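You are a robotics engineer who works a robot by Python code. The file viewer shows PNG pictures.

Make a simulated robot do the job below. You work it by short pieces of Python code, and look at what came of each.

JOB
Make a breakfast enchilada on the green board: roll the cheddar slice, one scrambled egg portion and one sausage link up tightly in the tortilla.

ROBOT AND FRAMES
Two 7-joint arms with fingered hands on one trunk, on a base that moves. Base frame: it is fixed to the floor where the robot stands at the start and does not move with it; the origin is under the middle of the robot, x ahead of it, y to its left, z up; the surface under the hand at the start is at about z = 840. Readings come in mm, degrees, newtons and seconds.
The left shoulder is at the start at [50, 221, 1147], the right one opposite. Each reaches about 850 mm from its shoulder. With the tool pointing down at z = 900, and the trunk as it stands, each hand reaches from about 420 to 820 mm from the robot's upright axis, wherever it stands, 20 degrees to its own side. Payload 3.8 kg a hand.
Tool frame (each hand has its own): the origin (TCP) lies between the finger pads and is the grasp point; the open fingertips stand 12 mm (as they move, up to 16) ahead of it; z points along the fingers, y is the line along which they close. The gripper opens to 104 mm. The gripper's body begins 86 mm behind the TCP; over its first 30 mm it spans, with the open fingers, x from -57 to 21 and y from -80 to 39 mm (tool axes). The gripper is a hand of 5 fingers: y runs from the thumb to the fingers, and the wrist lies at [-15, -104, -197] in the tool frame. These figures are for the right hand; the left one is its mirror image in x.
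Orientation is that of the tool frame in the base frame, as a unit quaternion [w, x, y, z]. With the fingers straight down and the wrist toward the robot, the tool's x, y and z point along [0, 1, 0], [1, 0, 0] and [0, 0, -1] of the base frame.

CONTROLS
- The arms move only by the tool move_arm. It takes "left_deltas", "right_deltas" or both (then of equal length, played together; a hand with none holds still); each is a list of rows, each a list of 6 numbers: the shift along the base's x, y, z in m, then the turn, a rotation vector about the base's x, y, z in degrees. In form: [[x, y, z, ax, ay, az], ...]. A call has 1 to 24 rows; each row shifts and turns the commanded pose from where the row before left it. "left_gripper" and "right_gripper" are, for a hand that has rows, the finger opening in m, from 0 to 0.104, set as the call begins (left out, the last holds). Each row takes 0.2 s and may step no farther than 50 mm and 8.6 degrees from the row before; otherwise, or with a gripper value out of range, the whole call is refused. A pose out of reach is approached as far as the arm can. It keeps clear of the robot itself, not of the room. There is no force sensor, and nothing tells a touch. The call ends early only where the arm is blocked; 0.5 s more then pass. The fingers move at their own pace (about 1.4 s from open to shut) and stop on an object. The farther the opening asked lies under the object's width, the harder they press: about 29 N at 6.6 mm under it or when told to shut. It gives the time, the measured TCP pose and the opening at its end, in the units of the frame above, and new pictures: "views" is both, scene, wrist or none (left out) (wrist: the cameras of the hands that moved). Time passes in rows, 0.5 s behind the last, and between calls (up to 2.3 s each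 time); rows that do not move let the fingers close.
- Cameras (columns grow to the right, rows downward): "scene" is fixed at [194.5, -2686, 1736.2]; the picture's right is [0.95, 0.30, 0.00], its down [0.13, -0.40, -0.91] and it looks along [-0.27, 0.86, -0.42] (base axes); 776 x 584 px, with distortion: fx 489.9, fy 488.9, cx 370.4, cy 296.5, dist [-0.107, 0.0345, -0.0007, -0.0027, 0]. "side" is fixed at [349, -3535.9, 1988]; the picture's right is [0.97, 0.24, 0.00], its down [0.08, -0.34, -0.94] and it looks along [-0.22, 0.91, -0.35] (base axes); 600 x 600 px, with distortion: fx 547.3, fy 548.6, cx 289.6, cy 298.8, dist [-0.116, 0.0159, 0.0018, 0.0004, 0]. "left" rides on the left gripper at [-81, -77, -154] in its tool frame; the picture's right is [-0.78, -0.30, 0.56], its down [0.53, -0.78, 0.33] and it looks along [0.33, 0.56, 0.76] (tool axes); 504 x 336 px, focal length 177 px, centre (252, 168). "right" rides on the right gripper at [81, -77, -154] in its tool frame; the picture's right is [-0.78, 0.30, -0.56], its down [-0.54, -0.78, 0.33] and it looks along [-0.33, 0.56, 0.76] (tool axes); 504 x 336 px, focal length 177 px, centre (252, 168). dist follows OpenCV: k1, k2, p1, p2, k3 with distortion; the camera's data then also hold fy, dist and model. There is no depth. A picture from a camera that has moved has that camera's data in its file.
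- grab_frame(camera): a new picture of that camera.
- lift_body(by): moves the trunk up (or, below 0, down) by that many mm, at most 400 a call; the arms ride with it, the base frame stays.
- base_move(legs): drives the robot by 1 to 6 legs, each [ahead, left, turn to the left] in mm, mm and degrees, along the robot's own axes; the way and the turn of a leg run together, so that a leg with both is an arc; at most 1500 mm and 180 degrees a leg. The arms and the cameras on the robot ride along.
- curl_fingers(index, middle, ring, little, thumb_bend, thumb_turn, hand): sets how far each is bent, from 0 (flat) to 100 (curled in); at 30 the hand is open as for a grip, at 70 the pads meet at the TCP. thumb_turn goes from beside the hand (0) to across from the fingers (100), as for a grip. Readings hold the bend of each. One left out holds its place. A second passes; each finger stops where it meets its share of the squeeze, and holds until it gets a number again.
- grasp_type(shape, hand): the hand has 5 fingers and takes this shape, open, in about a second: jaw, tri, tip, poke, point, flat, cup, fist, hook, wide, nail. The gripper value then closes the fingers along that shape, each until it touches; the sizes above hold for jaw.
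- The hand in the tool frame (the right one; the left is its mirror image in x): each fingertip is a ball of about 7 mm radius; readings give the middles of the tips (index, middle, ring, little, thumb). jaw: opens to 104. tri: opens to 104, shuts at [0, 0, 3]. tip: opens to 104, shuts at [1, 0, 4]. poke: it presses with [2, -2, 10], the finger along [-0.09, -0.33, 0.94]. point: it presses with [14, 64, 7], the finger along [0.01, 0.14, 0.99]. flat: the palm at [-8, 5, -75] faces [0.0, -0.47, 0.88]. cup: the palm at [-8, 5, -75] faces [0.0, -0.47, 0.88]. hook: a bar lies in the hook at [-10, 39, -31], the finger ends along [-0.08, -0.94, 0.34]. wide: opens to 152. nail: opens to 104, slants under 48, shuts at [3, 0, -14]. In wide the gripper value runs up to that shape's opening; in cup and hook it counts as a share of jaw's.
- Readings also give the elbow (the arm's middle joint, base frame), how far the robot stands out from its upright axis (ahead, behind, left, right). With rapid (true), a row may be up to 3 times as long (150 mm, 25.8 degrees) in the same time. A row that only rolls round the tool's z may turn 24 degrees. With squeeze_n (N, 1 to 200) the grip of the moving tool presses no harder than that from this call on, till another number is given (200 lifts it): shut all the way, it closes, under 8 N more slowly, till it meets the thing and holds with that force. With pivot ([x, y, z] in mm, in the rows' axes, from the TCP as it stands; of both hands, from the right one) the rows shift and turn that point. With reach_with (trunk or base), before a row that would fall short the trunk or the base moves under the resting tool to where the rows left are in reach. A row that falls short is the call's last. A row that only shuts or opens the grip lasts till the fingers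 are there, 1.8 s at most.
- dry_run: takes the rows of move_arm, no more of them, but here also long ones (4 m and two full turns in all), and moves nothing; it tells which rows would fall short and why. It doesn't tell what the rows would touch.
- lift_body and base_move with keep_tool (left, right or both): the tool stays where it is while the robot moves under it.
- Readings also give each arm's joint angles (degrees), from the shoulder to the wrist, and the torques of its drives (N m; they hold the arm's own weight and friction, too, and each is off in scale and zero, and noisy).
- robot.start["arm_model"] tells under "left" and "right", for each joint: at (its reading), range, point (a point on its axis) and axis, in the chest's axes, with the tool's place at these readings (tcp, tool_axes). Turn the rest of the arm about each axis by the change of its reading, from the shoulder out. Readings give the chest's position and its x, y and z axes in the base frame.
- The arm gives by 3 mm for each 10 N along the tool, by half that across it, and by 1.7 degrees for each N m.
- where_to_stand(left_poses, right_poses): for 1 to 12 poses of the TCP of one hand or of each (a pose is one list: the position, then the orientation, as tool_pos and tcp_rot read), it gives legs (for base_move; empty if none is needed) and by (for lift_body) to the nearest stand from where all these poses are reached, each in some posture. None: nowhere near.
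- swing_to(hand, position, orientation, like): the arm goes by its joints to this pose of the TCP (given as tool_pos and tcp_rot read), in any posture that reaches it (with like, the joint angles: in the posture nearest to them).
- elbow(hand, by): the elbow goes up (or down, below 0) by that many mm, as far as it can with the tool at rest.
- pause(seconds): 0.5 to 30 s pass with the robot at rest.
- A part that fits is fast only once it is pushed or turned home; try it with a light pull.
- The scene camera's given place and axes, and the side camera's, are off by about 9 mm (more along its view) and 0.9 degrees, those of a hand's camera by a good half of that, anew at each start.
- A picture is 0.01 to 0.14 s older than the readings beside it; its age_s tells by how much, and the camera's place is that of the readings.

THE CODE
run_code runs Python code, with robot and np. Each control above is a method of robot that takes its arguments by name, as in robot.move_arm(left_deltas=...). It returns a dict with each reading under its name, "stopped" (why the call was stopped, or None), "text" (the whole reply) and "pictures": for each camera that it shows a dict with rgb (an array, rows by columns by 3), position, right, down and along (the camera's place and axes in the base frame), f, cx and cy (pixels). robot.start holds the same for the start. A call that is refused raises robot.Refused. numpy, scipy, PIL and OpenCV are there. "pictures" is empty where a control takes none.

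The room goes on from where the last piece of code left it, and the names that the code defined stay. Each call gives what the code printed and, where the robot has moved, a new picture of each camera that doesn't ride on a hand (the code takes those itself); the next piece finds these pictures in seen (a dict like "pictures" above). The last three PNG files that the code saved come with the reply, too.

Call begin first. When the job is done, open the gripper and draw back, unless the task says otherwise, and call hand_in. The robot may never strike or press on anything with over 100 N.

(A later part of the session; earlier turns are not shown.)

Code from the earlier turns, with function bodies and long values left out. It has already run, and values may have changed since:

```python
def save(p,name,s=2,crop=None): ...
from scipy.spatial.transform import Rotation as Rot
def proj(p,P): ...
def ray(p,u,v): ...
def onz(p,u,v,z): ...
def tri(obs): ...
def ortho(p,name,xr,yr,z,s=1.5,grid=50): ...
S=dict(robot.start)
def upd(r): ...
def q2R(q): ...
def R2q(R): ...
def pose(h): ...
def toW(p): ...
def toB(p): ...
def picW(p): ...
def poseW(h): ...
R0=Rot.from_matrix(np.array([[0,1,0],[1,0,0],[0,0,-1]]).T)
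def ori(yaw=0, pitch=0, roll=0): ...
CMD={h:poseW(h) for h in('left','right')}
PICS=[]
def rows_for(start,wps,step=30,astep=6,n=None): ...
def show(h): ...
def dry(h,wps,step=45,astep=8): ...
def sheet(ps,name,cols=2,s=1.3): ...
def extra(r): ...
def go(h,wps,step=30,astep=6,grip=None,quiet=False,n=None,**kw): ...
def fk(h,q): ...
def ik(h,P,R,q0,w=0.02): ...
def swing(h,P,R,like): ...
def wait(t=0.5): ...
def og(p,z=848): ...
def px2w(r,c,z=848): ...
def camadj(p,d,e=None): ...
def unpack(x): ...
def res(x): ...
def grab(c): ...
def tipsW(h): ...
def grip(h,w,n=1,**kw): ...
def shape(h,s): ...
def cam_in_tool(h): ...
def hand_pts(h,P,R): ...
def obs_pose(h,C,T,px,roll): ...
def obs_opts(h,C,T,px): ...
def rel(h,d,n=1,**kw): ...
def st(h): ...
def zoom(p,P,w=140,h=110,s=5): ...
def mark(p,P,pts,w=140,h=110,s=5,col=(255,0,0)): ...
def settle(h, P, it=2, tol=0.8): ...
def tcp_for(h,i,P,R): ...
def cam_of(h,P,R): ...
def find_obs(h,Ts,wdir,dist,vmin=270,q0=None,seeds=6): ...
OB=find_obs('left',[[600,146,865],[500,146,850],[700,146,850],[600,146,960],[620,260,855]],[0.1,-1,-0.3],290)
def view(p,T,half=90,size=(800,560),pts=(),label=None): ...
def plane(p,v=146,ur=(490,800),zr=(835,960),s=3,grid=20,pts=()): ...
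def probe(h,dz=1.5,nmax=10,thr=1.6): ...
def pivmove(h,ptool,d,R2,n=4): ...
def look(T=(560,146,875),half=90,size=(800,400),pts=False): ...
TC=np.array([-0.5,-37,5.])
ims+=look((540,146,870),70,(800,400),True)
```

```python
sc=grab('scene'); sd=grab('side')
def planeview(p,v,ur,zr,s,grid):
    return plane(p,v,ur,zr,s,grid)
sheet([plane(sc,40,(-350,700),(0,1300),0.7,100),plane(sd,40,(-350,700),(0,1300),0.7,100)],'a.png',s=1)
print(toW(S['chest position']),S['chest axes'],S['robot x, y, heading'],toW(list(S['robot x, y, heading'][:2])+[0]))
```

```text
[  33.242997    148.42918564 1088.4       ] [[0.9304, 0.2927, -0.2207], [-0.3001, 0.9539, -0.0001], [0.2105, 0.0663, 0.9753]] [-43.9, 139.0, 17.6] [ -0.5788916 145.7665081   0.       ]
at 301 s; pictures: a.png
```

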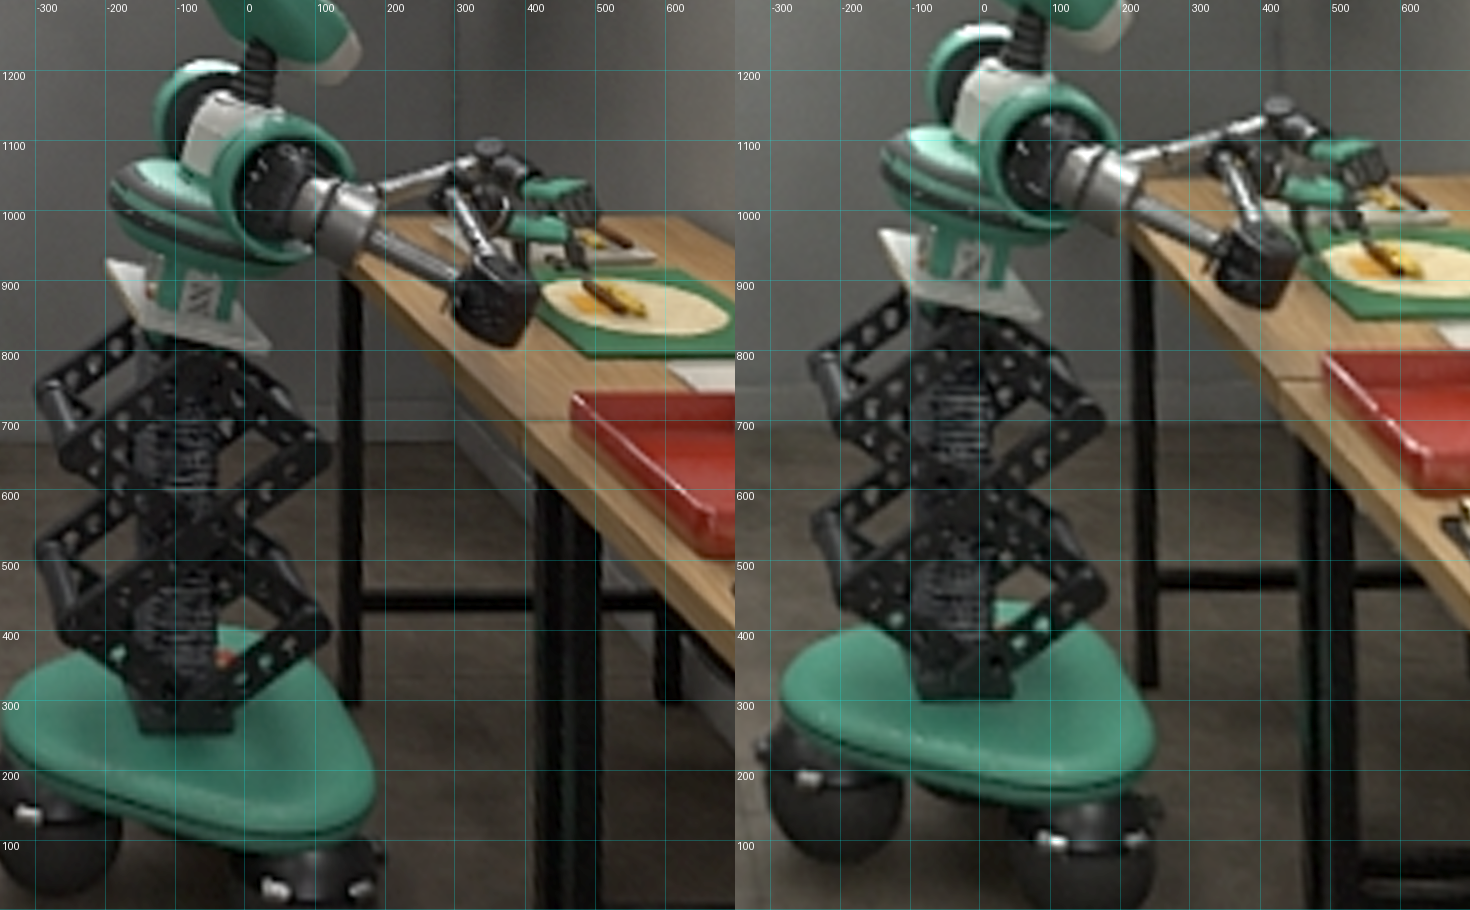

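```python
rel('right',[-5,0,45],n=3); rel('left',[0,0,35],n=2)
r=upd(robot.lift_body(by=45,keep_tool='both')); print(extra(r),toW(S['chest position']))
r=upd(robot.base_move(legs=[[100,0,0]],keep_tool='both')); print(extra(r),toW(S['chest position']),S['robot x, y, heading'])
wait()
for h in CMD: show(h); CMD[h]=(poseW(h)[0],CMD[h][1])
a=grab('left');b=grab('right')
sheet([ortho(q,None,(480,830),(-60,350),851.3,1.9,grid=20) for q in (a,b)],'b.png',s=1)
```

```text
[] [  18.29399535  147.84836737 1134.7       ]
[] [ 112.35801162  147.87740606 1137.6       ] [46.2, 168.6, 17.3]
left pos [657.1 315.6 925.2] err [-3.6 -1.9  0.7] rot err [-0.1 -0.1 -0.6] grip 0.4 q [31.3, 38.6, -9.7, 95.5, 102.9, -63.1, -66.6] elb [265. 545. 926.]
right pos [539.3 147.9 927.2] err [-5.5 -0.6 -1.7] rot err [-0.  -0.1 -0.2] grip 60.3 q [70.4, 28.8, -79.6, 132.7, 7.4, -104.8, 82.7] elb [ 395. -189. 1003.]
at 308 s; pictures: scene, side, b.png
```

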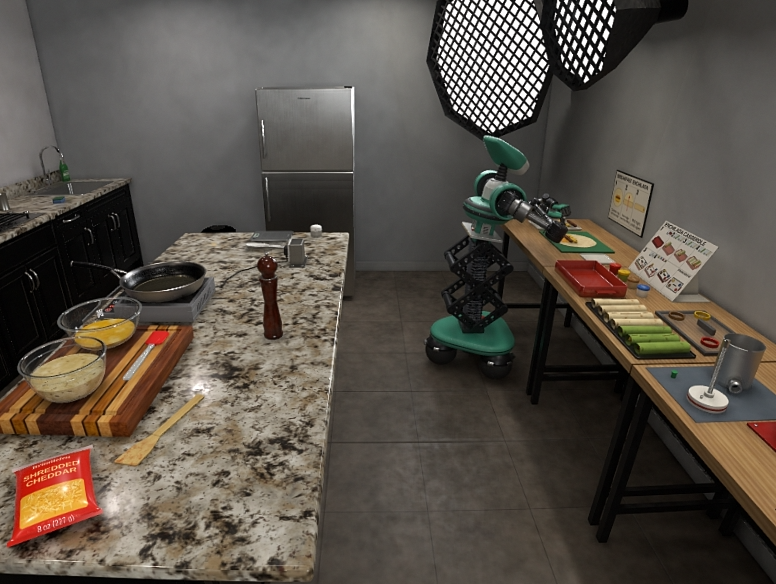

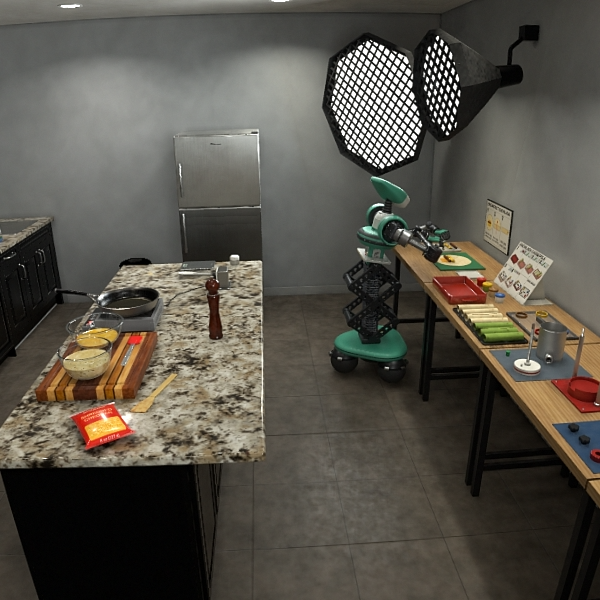

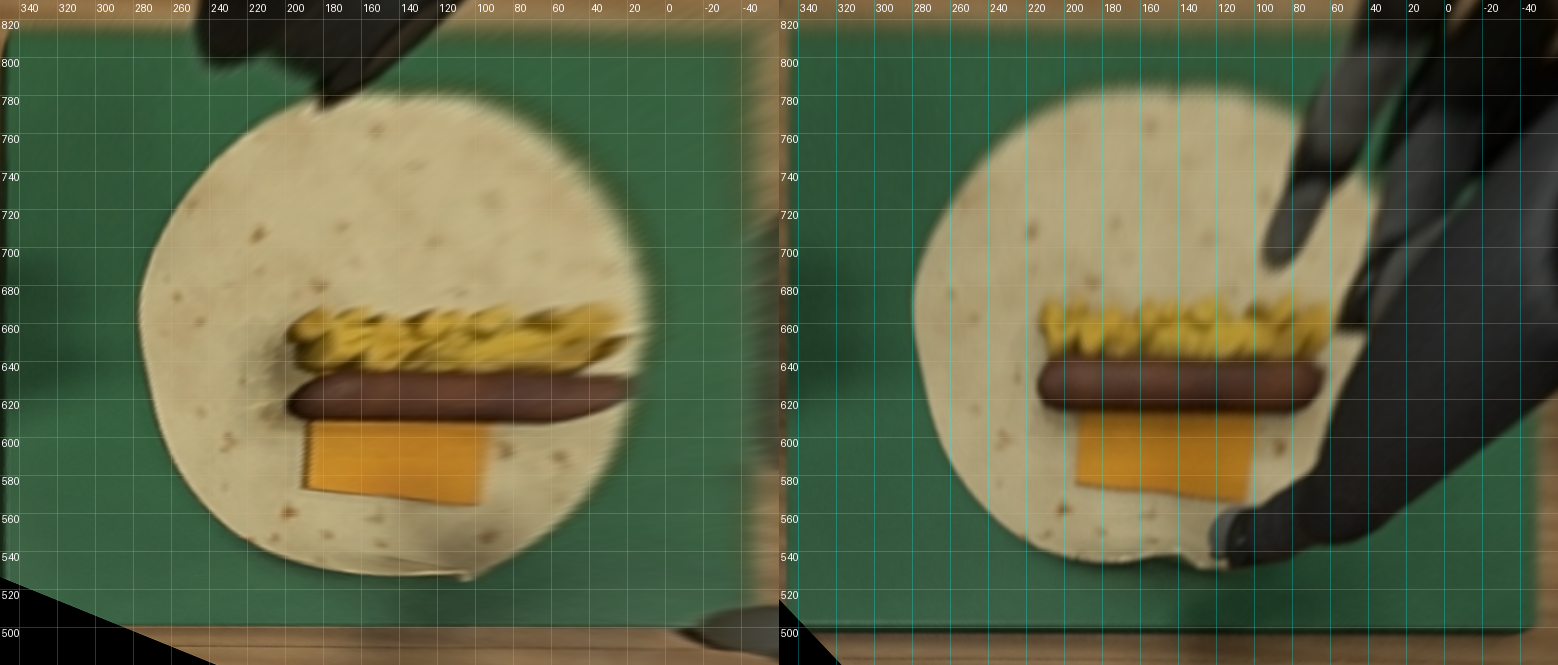

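```python
r=upd(robot.elbow(hand='left',by=90)); print(extra(r)); show('left')
CMD['left']=(poseW('left')[0],CMD['left'][1])
go('left',(np.array([680,320,892.]),OB[1]),step=15)
def orr(pitch=0,roll=0,yaw=0):
    return Rot.from_euler('y',-pitch,degrees=True)*Rot.from_euler('z',yaw,degrees=True)*Rot.from_euler('x',roll,degrees=True)*R0
for roll in(0,30):
    q=np.array(S['right_joint angles']); print('roll',roll, orr(0,roll).apply([0,0,1]))
    for P,p in[([530,146,865],15),([575,146,910],15),([600,146,920],0),([640,146,915],-30),([680,146,895],-50),([690,146,880],-65)]:
        q,e=ik('right',np.array(P,float),orr(p,roll),q); print(P,p,np.round(q),round(e,1),np.round(fk('right',q)[2][3]))
```

```text
[]
left pos [657.5 315.7 925.5] err [0.5 0.2 0.3] rot err [ 0.1 -0.  -0.3] grip 0.4 q [46.8, 60.1, -40.9, 95.6, 132.0, -44.2, -78.5] elb [ 269.  611. 1014.]
left pos [678.9 319.5 892.7] err [-1.1 -0.5  0.7] rot err [-0.1 -0.1 -0.4] grip 0.4 q [46.5, 54.2, -40.8, 87.0, 131.2, -47.5, -83.7] elb [284. 594. 996.]
roll 0 [ 0.  0. -1.]
[530, 146, 865] 15 [  65.   30.  -82.  129.    8. -100.   85.] 0.0 [ 377. -196.  985.]
[575, 146, 910] 15 [ 70.  29. -75. 124.  16. -98.  79.] 0.0 [ 393. -190. 1008.]
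[600, 146, 920] 0 [ 73.  25. -66. 111.  35. -99.  70.] 0.0 [ 407. -171. 1020.]
[640, 146, 915] -30 [  79.   10.  -58.   72.   55. -105.   50.] 0.0 [ 433. -100. 1045.]
[680, 146, 895] -50 [ 93. -14. -56.  11.  59. -99.  24.] 13.8 [ 431.   19. 1119.]
[690, 146, 880] -65 [  91.  -12.  -56.   11.   63. -101.   24.] 53.1 [ 434.    9. 1109.]
roll 30 [ 0.         0.5       -0.8660254]
[530, 146, 865] 15 [ 56.  52. -77. 136.   4. -60. 100.] 0.0 [ 306. -285.  995.]
[575, 146, 910] 15 [ 64.  50. -73. 131.  18. -60.  95.] 0.0 [ 331. -278. 1016.]
[600, 146, 920] 0 [ 71.  45. -68. 120.  44. -63.  85.] 0.0 [ 358. -261. 1033.]
[640, 146, 915] -30 [ 76.  29. -61.  87.  75. -80.  67.] 0.0 [ 404. -194. 1037.]
[680, 146, 895] -50 [ 83.  10. -60.  44.  84. -92.  51.] 0.0 [ 437.  -99. 1061.]
[690, 146, 880] -65 [ 89.  -4. -60.  11.  87. -96.  41.] 20.3 [ 440.  -27. 1093.]
at 310 s; pictures: scene, side
```

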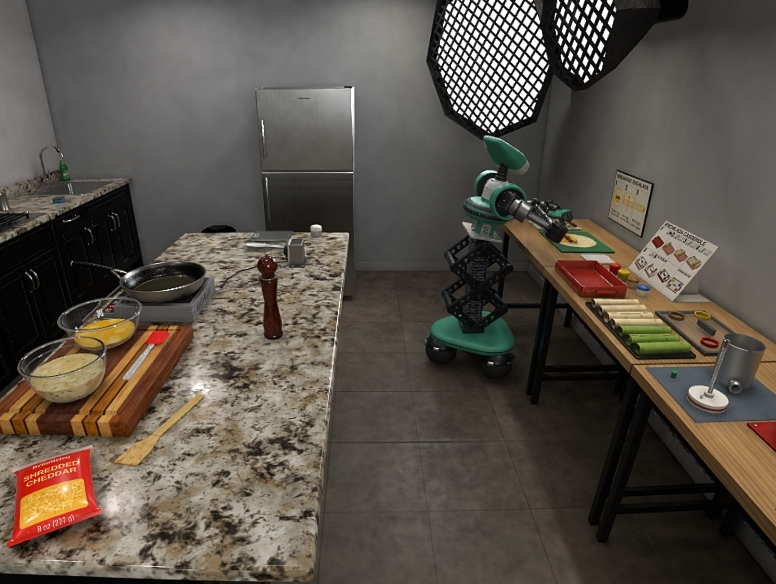

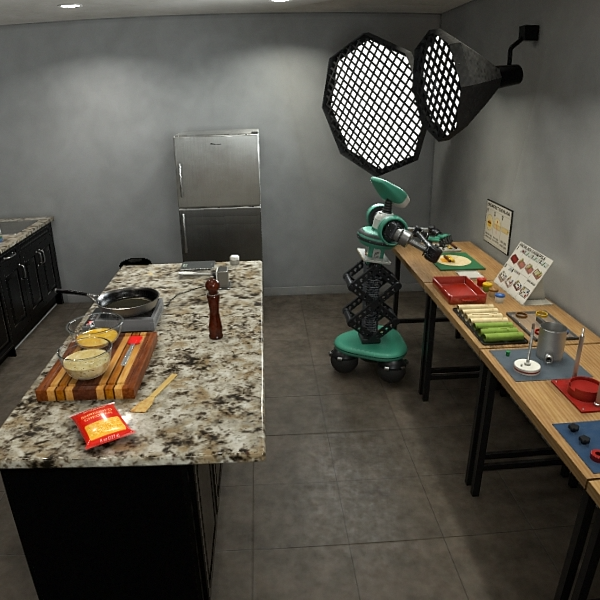

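```python
grip('right',24,squeeze_n=20); wait(); print(S['right_grip_width'],S['right_fingertips'])
Rp=orr(8,28)
go('right',([531,146,895],Rp),step=15,astep=5)
go('right',([531,146,876],Rp),step=6); settle('right',[531,146,876]); st('right'); print(tipsW('right')[[0,4]])
ims=look((540,146,870),70,(800,400),True)
rel('right',[0,0,-6],n=3); st('right'); print(tipsW('right')[[0,4]])
ims+=look((540,146,870),70,(800,400),True)
sheet(ims,'b.png',s=1)
```

```text
22.3 [[-0.2, 19.1, 4.1], [-8.2, -3.8, -47.8], [-25.2, -7.1, -55.2], [-36.2, -9.4, -61.6], [-0.6, -19.8, 2.3]]
right pos [532.9 144.3 895.8] err [ 1.9 -1.7  0.8] rot err [-0.2  0.  -0.2] grip 22.3 q [56.7, 48.4, -67.0, 135.9, 22.3, -68.9, 90.9] elb [ 320. -275.  996.]
right pos [532.1 144.  876.3] err [ 1.1 -2.   0.3] rot err [-0.2  0.1 -0.1] grip 22.3 q [54.4, 48.6, -68.3, 134.7, 19.1, -66.6, 91.2] elb [ 314. -273.  985.]
cmd [530.2 146.6 875.9] pos [530.  146.  876.5] w 22.3 tipz [868.5 907.1 905.3 905.6 864.5] tq [9.16, 2.0, 7.31, 2.69, -0.81, 0.39, -0.17]
[[549.42982782 147.66253532 875.45698755]
 [510.70583919 146.59929111 871.46546953]]
cmd [530.2 146.6 869.9] pos [531.7 146.9 869.4] w 22.3 tipz [861.3 900.  898.2 898.4 857.4] tq [9.35, 1.91, 6.99, 2.83, -0.98, 0.5, -0.17]
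[[551.08545294 148.62185609 868.33677601]
 [512.35722917 147.54955439 864.38901049]]
at 317 s; pictures: scene, side, b.png
```

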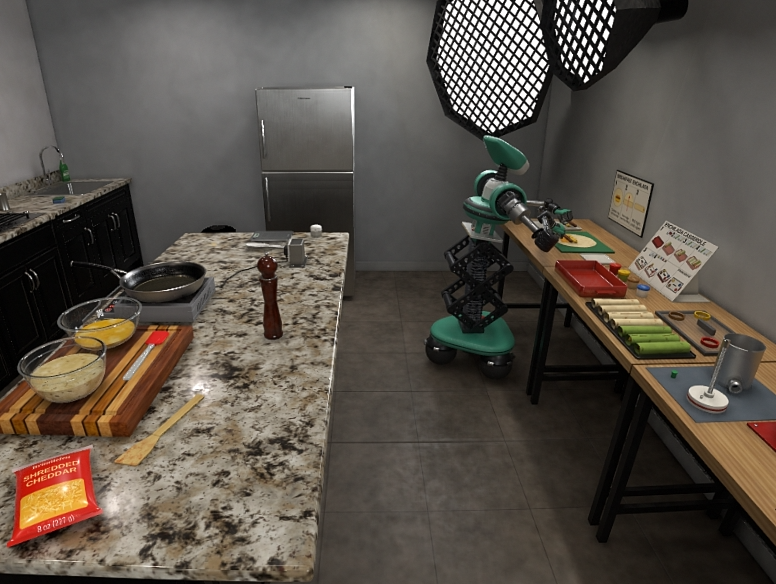

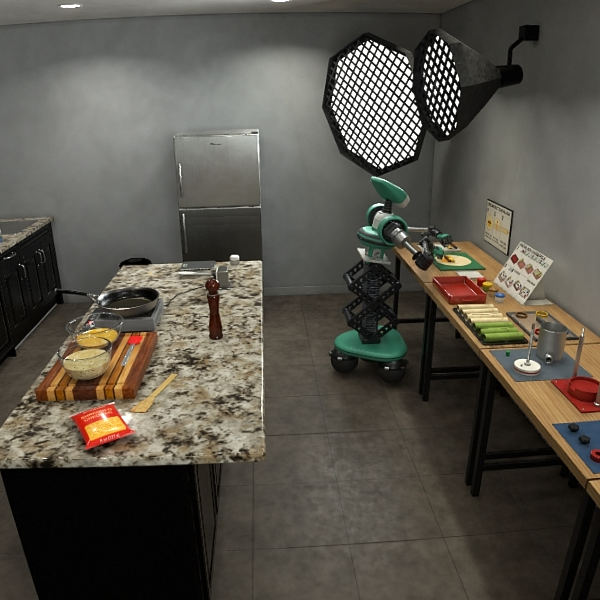

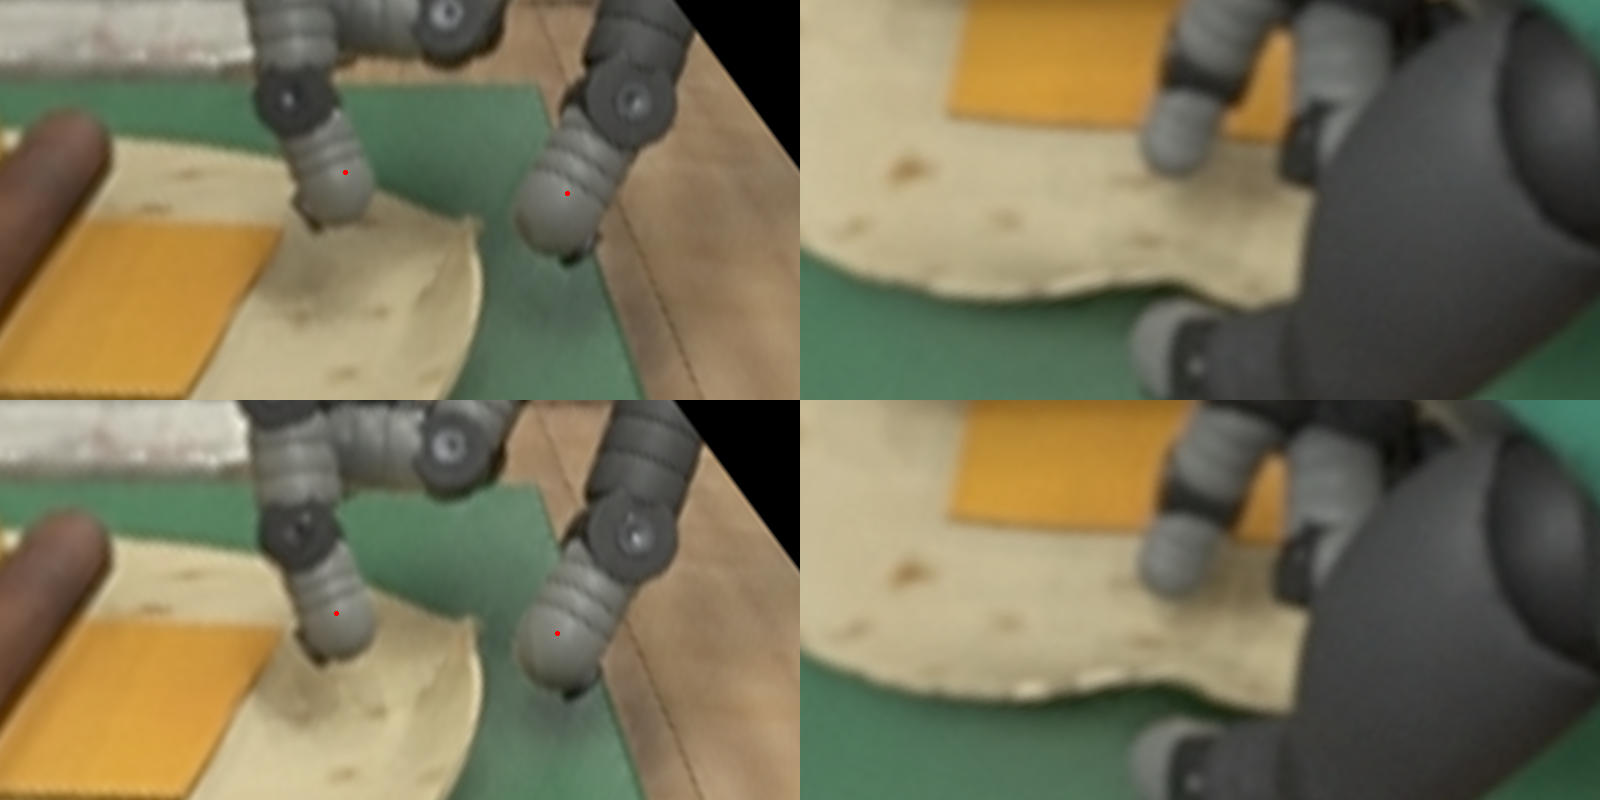

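```python
rel('right',[3,0,-3],n=3); st('right'); print(tipsW('right')[[0,4]])
grip('right',12,squeeze_n=5); st('right'); print(tipsW('right')[[0,4]])
ims=look((540,146,870),70,(800,400),True)
grip('right',0,squeeze_n=5); wait(); st('right'); print(tipsW('right')[[0,4]])
ims+=look((540,146,870),70,(800,400),True)
sheet(ims,'b.png',s=1)
```

```text
cmd [533.2 146.6 866.9] pos [533.5 146.6 868.2] w 22.5 tipz [860.1 898.8 897.  897.2 856.2] tq [9.74, 1.17, 6.96, 2.04, -0.68, 0.24, -0.24]
[[552.95897344 148.24779598 867.13677601]
 [514.23074967 147.17549429 863.18901049]]
cmd [533.2 146.6 866.9] pos [533.7 146.7 867.9] w 11.7 tipz [860.4 900.  899.7 899.6 857.9] tq [9.38, 1.46, 7.11, 2.69, -0.9, 0.43, -0.17]
[[541.52731015 149.11295954 867.40314639]
 [523.90724372 148.98547643 864.8739158 ]]
cmd [533.2 146.6 866.9] pos [533.6 146.6 868.1] w 0.0 tipz [858.3 901.7 901.  900.1 855.9] tq [9.5, 1.86, 7.04, 2.36, -0.85, 0.35, -0.18]
[[540.0017615  149.86582061 865.34749996]
 [526.91630905 149.33989226 862.8747821 ]]
at 322 s; pictures: scene, side, b.png
```

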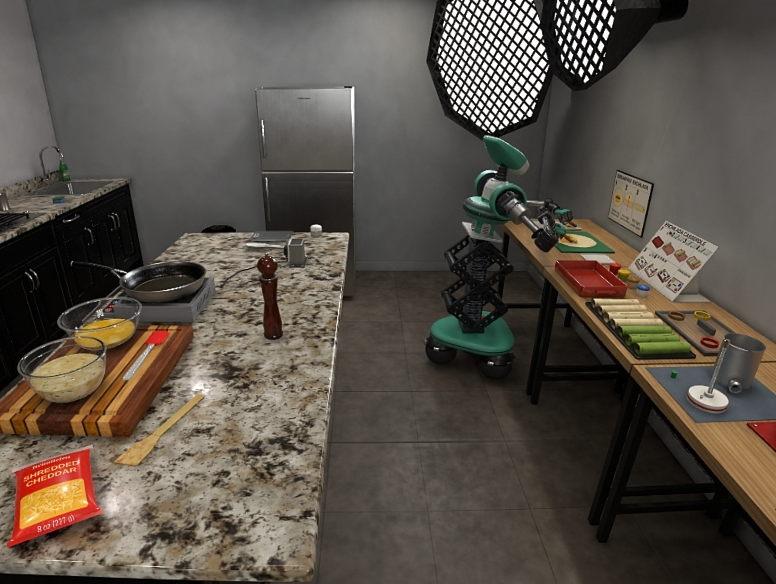

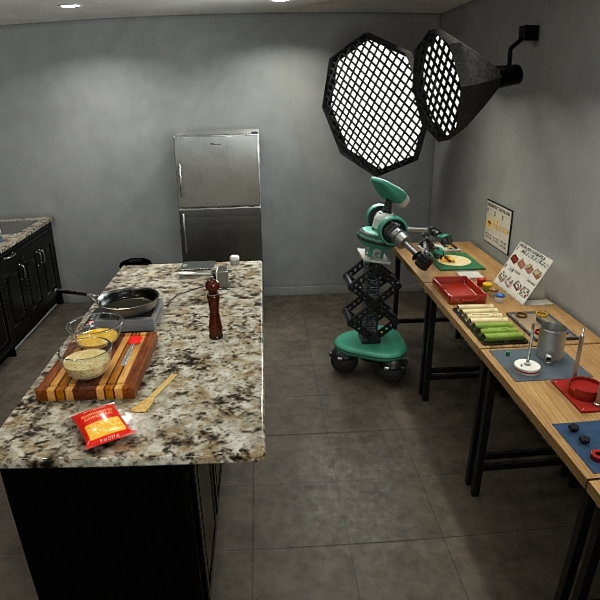

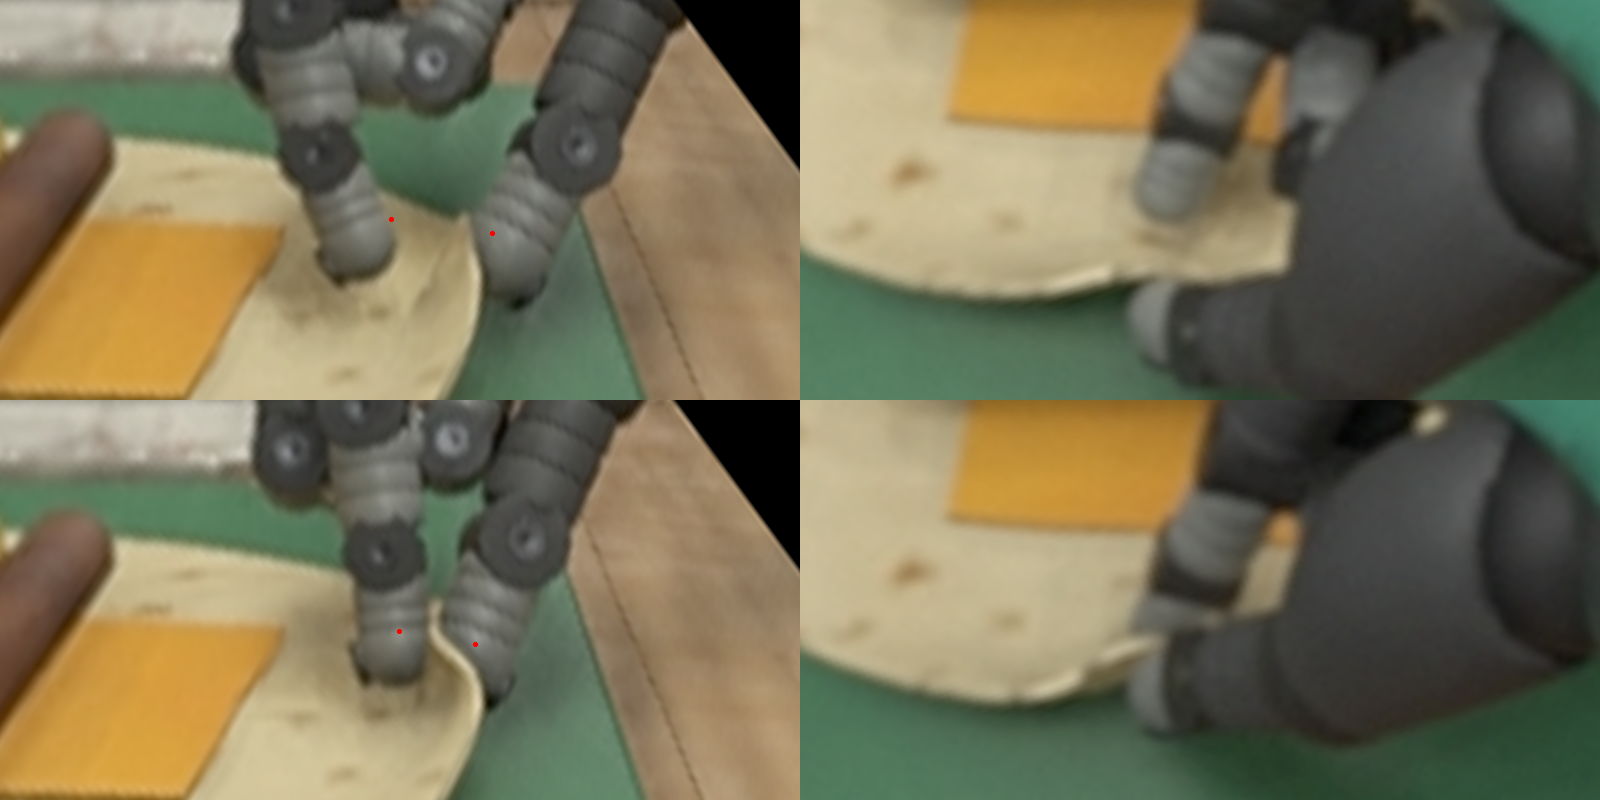

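```python
PC=np.array([0,0,5.])
def pin(h,pts,step=5,astep=3,ptool=PC,roll=28):
    wps=[]
    for (u,v,z,p) in pts:
        R=orr(p,roll); wps.append((np.array([u,v,z],float)-R.apply(ptool),R))
    go(h,wps,step=step,astep=astep,quiet=True); P,R=poseW(h); print('pinch at',np.round(P+R.apply(ptool),1),'w',S[h+'_grip_width'],'tq',S[h+'_joint torques'])
pin('right',[(536,147,875,14),(544,147,892,20)])
ims=look((590,146,880),110,(800,440))
pin('right',[(555,147,906,18),(570,147,917,10)])
ims+=look((590,146,880),110,(800,440))
sheet(ims,'b.png',s=1)
```

```text
pinch at [543.9 146.8 893.2] w 0.0 tq [9.01, 1.38, 7.07, 2.46, -1.04, 0.38, -0.16]
pinch at [570.  148.5 916.9] w 0.0 tq [11.17, 0.89, 8.03, 1.58, -0.82, 0.38, -0.22]
at 326 s; pictures: scene, side, b.png
```

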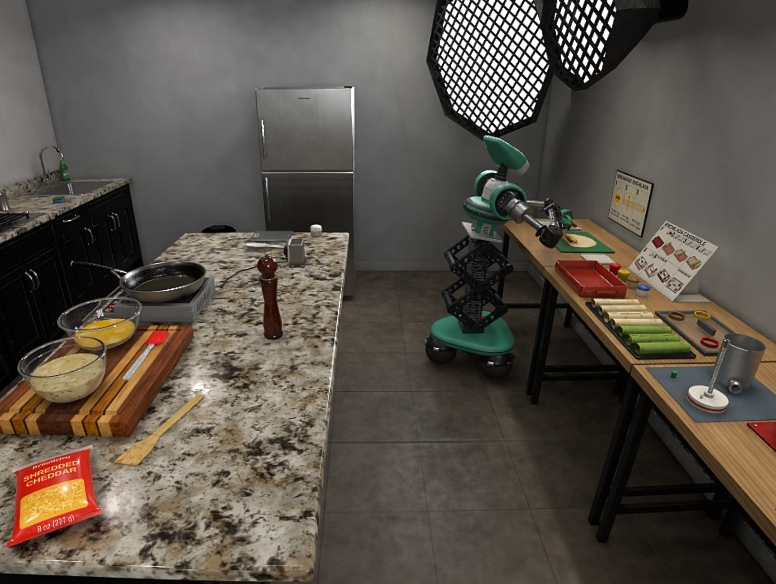

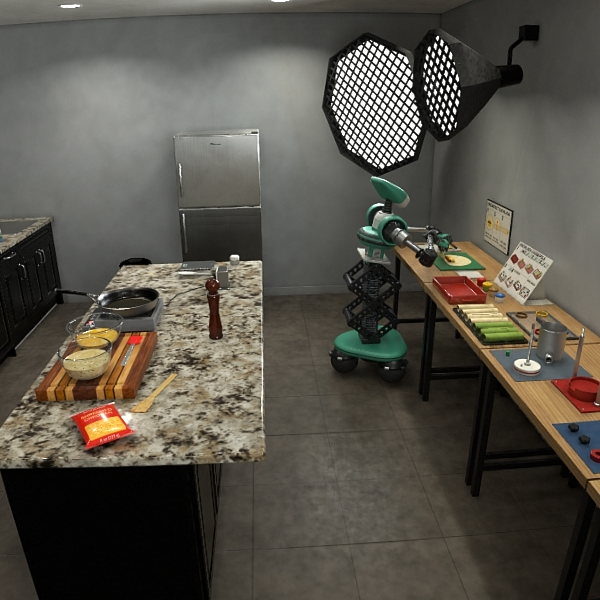

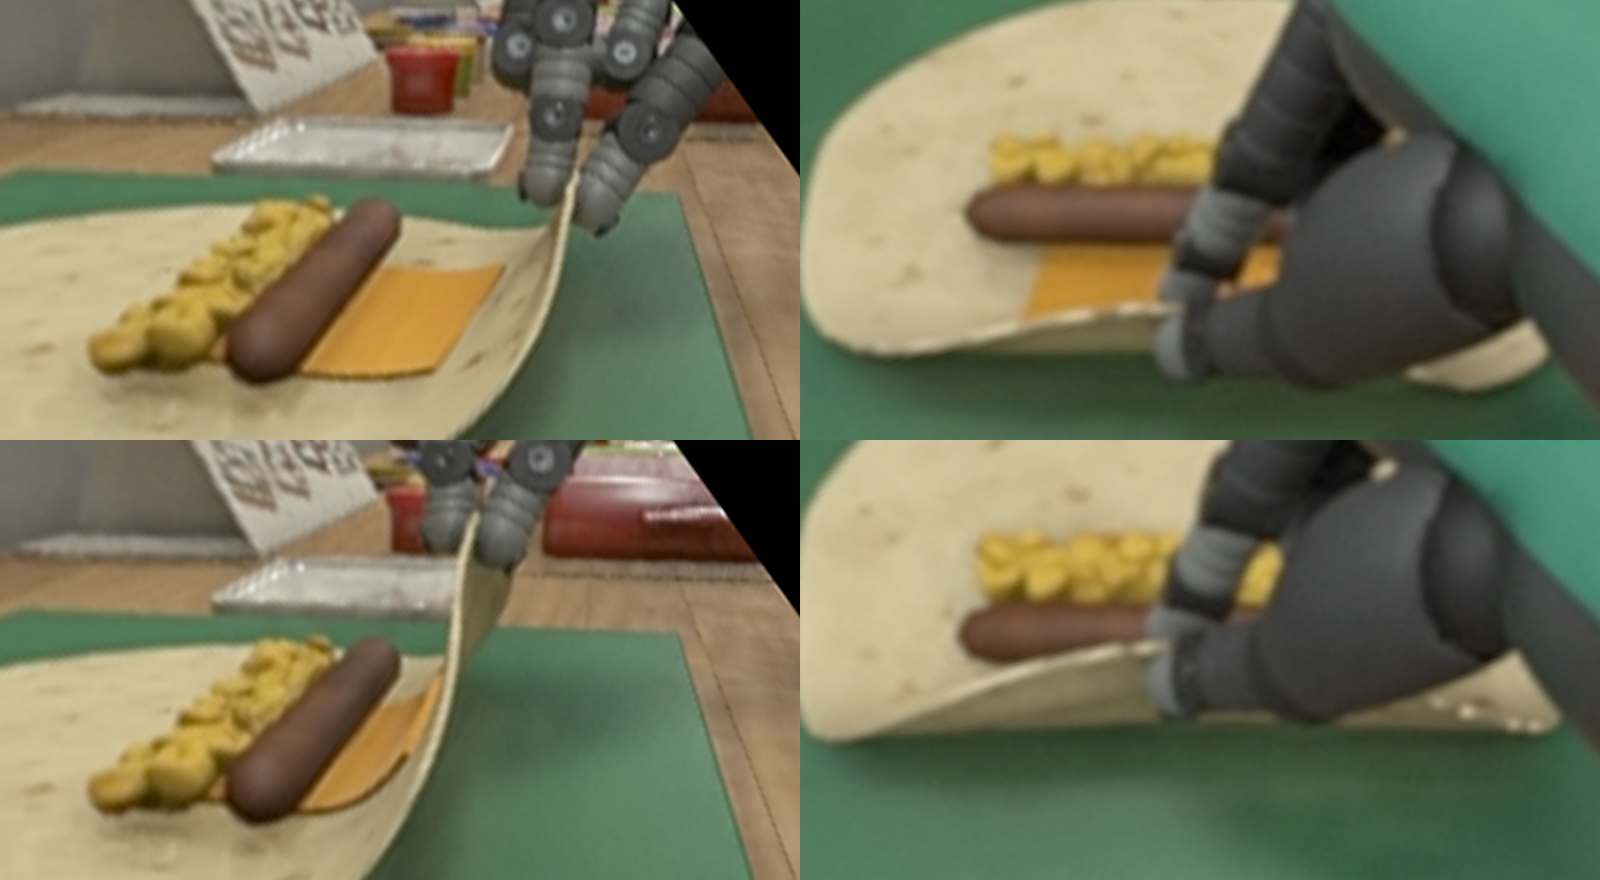

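```python
pin('right',[(585,147,924,0),(600,147,927,-10),(615,147,925,-22)])
ims=look((620,146,885),100,(800,480))
pin('right',[(632,147,919,-35),(646,147,910,-45)])
ims+=look((620,146,885),100,(800,480))
sheet(ims,'b.png',s=1); show('right')
```

```text
pinch at [616.9 148.2 925.3] w 0.0 tq [15.27, 0.04, 8.42, 1.05, -0.32, 0.53, -0.17]
pinch at [648.  147.8 909.7] w 0.0 tq [17.57, 0.19, 7.39, 2.18, 0.19, 0.24, -0.17]
right pos [651.1 145.5 912.8] err [ 2.   0.8 -0.3] rot err [ 0.1  0.  -0.2] grip 0.0 q [79.5, 18.6, -59.3, 65.4, 82.1, -91.7, 59.9] elb [ 426. -142. 1045.]
at 333 s; pictures: scene, side, b.png
```

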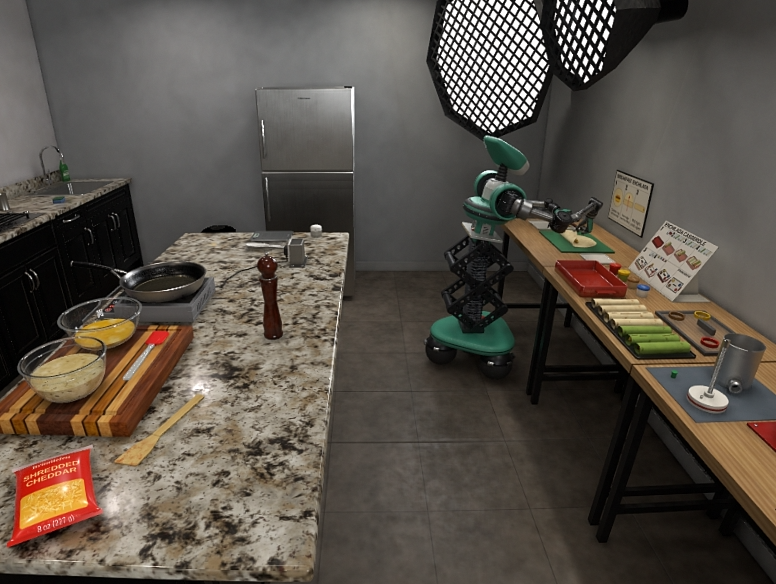

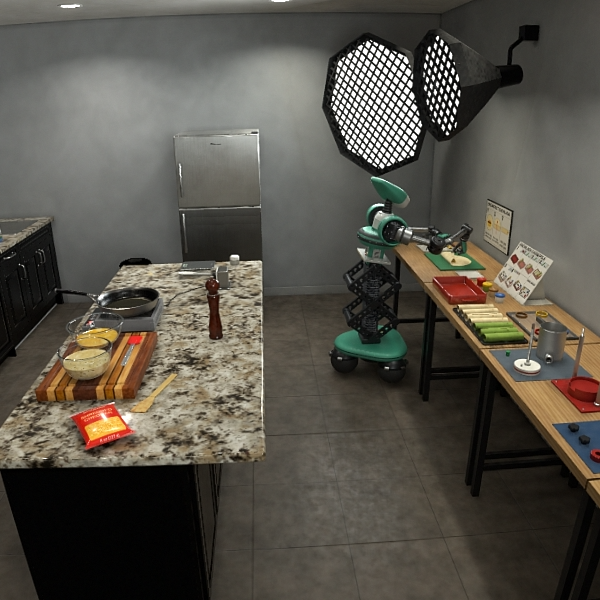

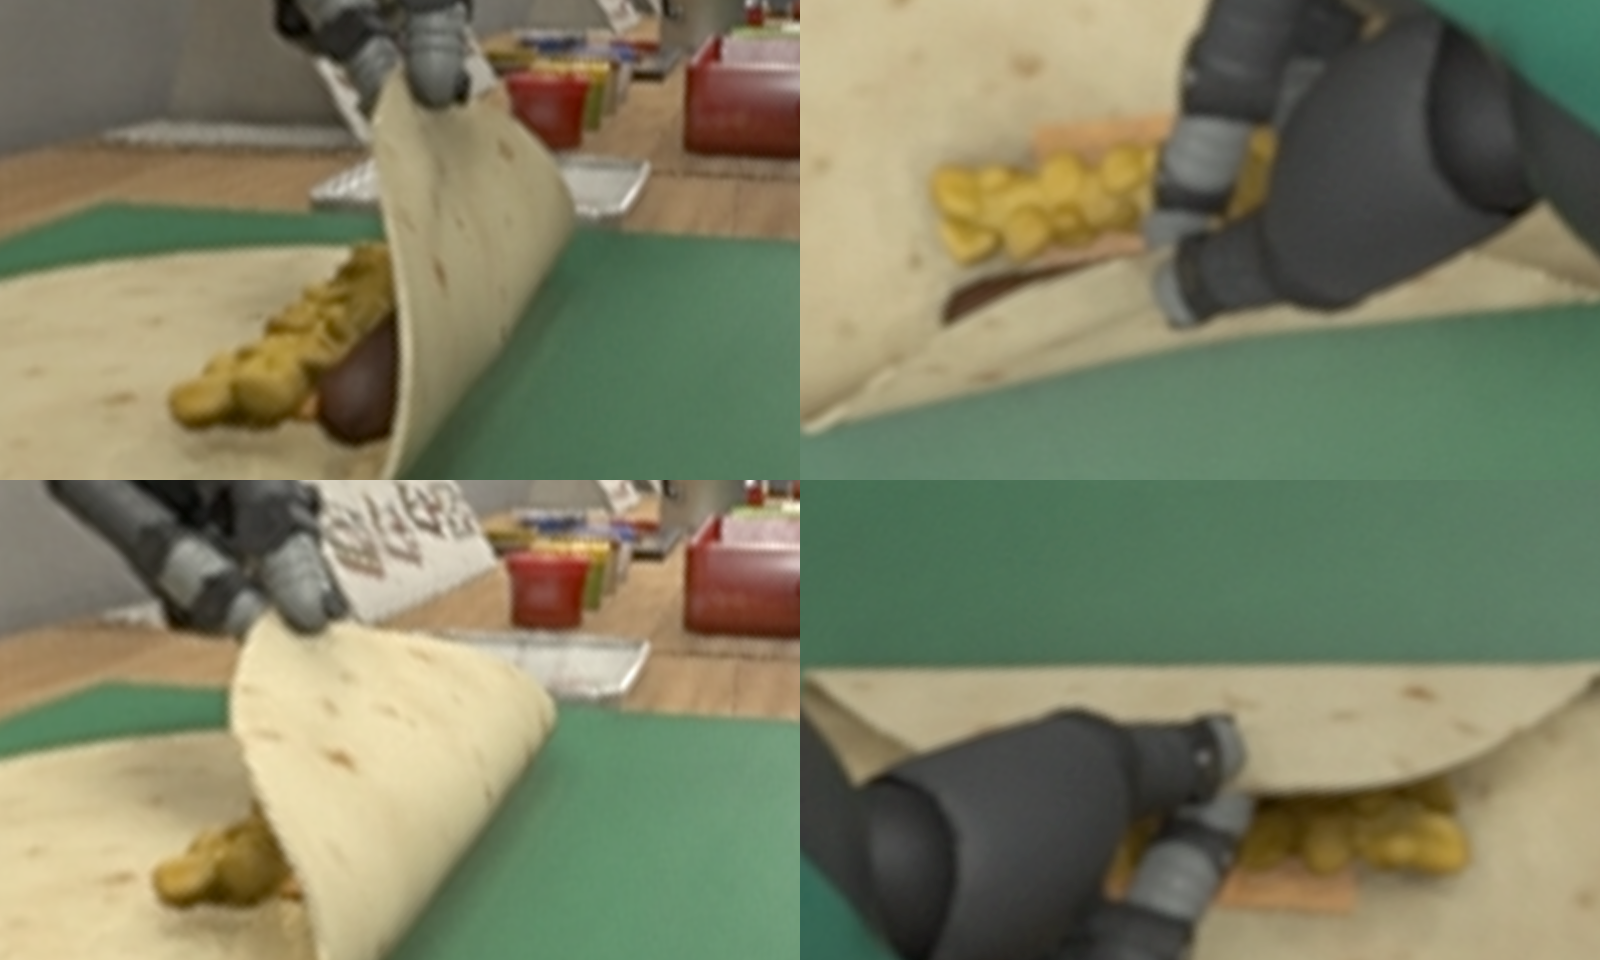

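```python
OB2=find_obs('left',[[650,146,868],[580,146,850],[730,146,850],[650,146,940],[600,275,850],[700,275,850]],[0.0,-1,-0.17],290,vmin=280)
```

```text
cost 0.1 q [  64.   30.  -39.   47.  130.  -70. -116.] P [776. 299. 905.] cam [649. 432. 917.] uv [[341.0, 76.0], [396.0, 17.0], [319.0, 133.0], [292.0, 52.0], [461.0, 15.0], [345.0, 154.0]] 
 [[710.0, 502.0, 972.0], [644.0, 436.0, 917.0], [770.0, 306.0, 913.0], [800.0, 304.0, 983.0], [726.0, 286.0, 943.0], [740.0, 358.0, 885.0], [792.0, 403.0, 954.0], [781.0, 443.0, 955.0], [696.0, 335.0, 993.0]] elb [381. 499. 996.]
at 333 s; pictures: none, as the robot has not moved
```

```python
go('left',[(CMD['left'][0]+[0,0,25],CMD['left'][1]),(OB2[0]+[0,0,20],OB2[1]),(OB2[0],OB2[1])],step=20,astep=5); wait()
a=grab('left');b=grab('right')
sheet([view(a,(645,146,880),90,(1000,600)),ortho(b,None,(560,800),(0,290),866,2.5,grid=20)],'b.png',s=1)
plane(a,218,(570,730),(835,930),6,10).save('a.png')
```

```text
left pos [774.8 299.2 902.9] err [-1.  0. -2.] rot err [-0.1 -0.  -0.5] grip 0.4 q [64.7, 29.5, -40.1, 45.3, 130.7, -70.5, -117.0] elb [383. 497. 998.]
at 336 s; pictures: scene, side, b.png, a.png
```

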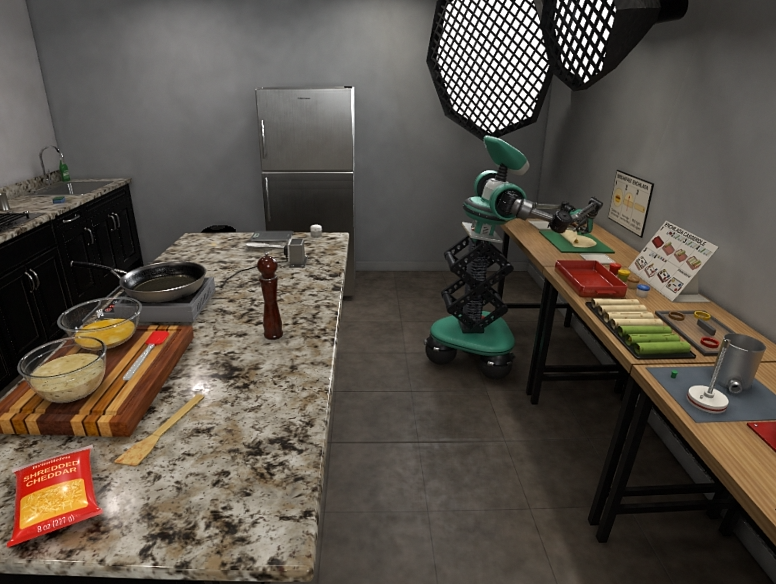

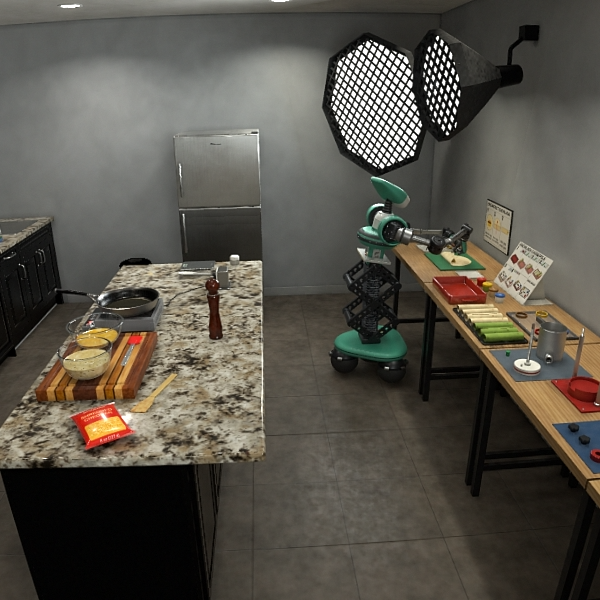

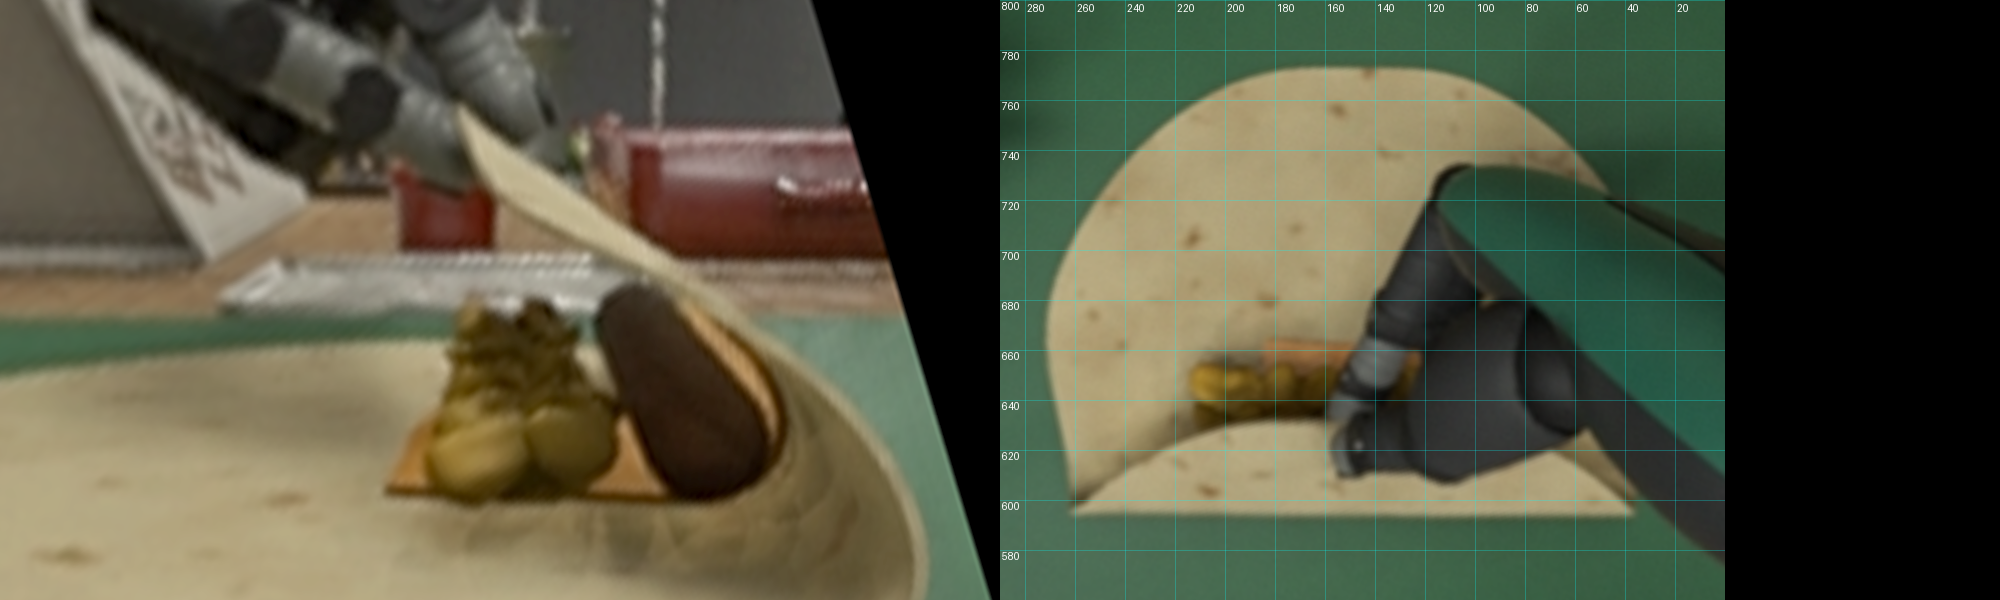

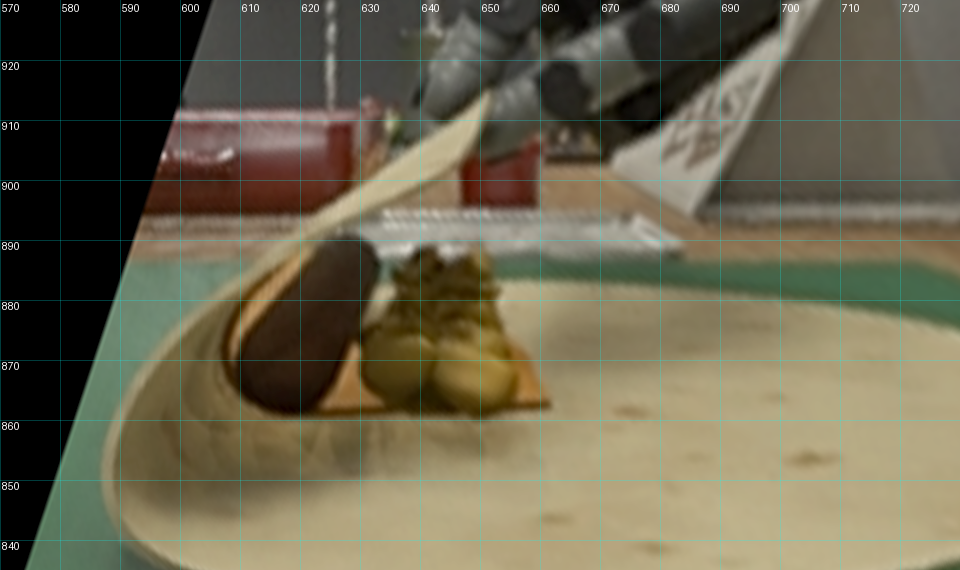

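```python
def lookp(u=650,half=75,size=(800,440)):
    a=grab('left');b=grab('right')
    return [view(a,(u,146,875),half,size),ortho(b,None,(u-75,u+85),(0,290),870,2.75,grid=20)]
pin('right',[(658,147,903,-50),(668,147,898,-52)],step=3)
ims=lookp(660)
pin('right',[(682,147,894,-52)],step=3,roll=32)
ims+=lookp(660)
sheet(ims,'b.png',s=1); show('right')
```

```text
pinch at [669.1 146.4 898.1] w 0.0 tq [18.49, -0.17, 5.61, 2.44, 0.32, 0.0, -0.18]
pinch at [681.4 147.2 895.4] w 0.0 tq [18.55, -0.58, 5.04, 1.87, 0.32, 0.14, -0.21]
right pos [684.8 144.6 898. ] err [-0.6  0.3  1.4] rot err [-0.2  0.   0.2] grip 0.0 q [83.5, 8.1, -58.3, 39.1, 84.2, -92.8, 49.8] elb [ 439.  -86. 1068.]
at 340 s; pictures: scene, side, b.png
```

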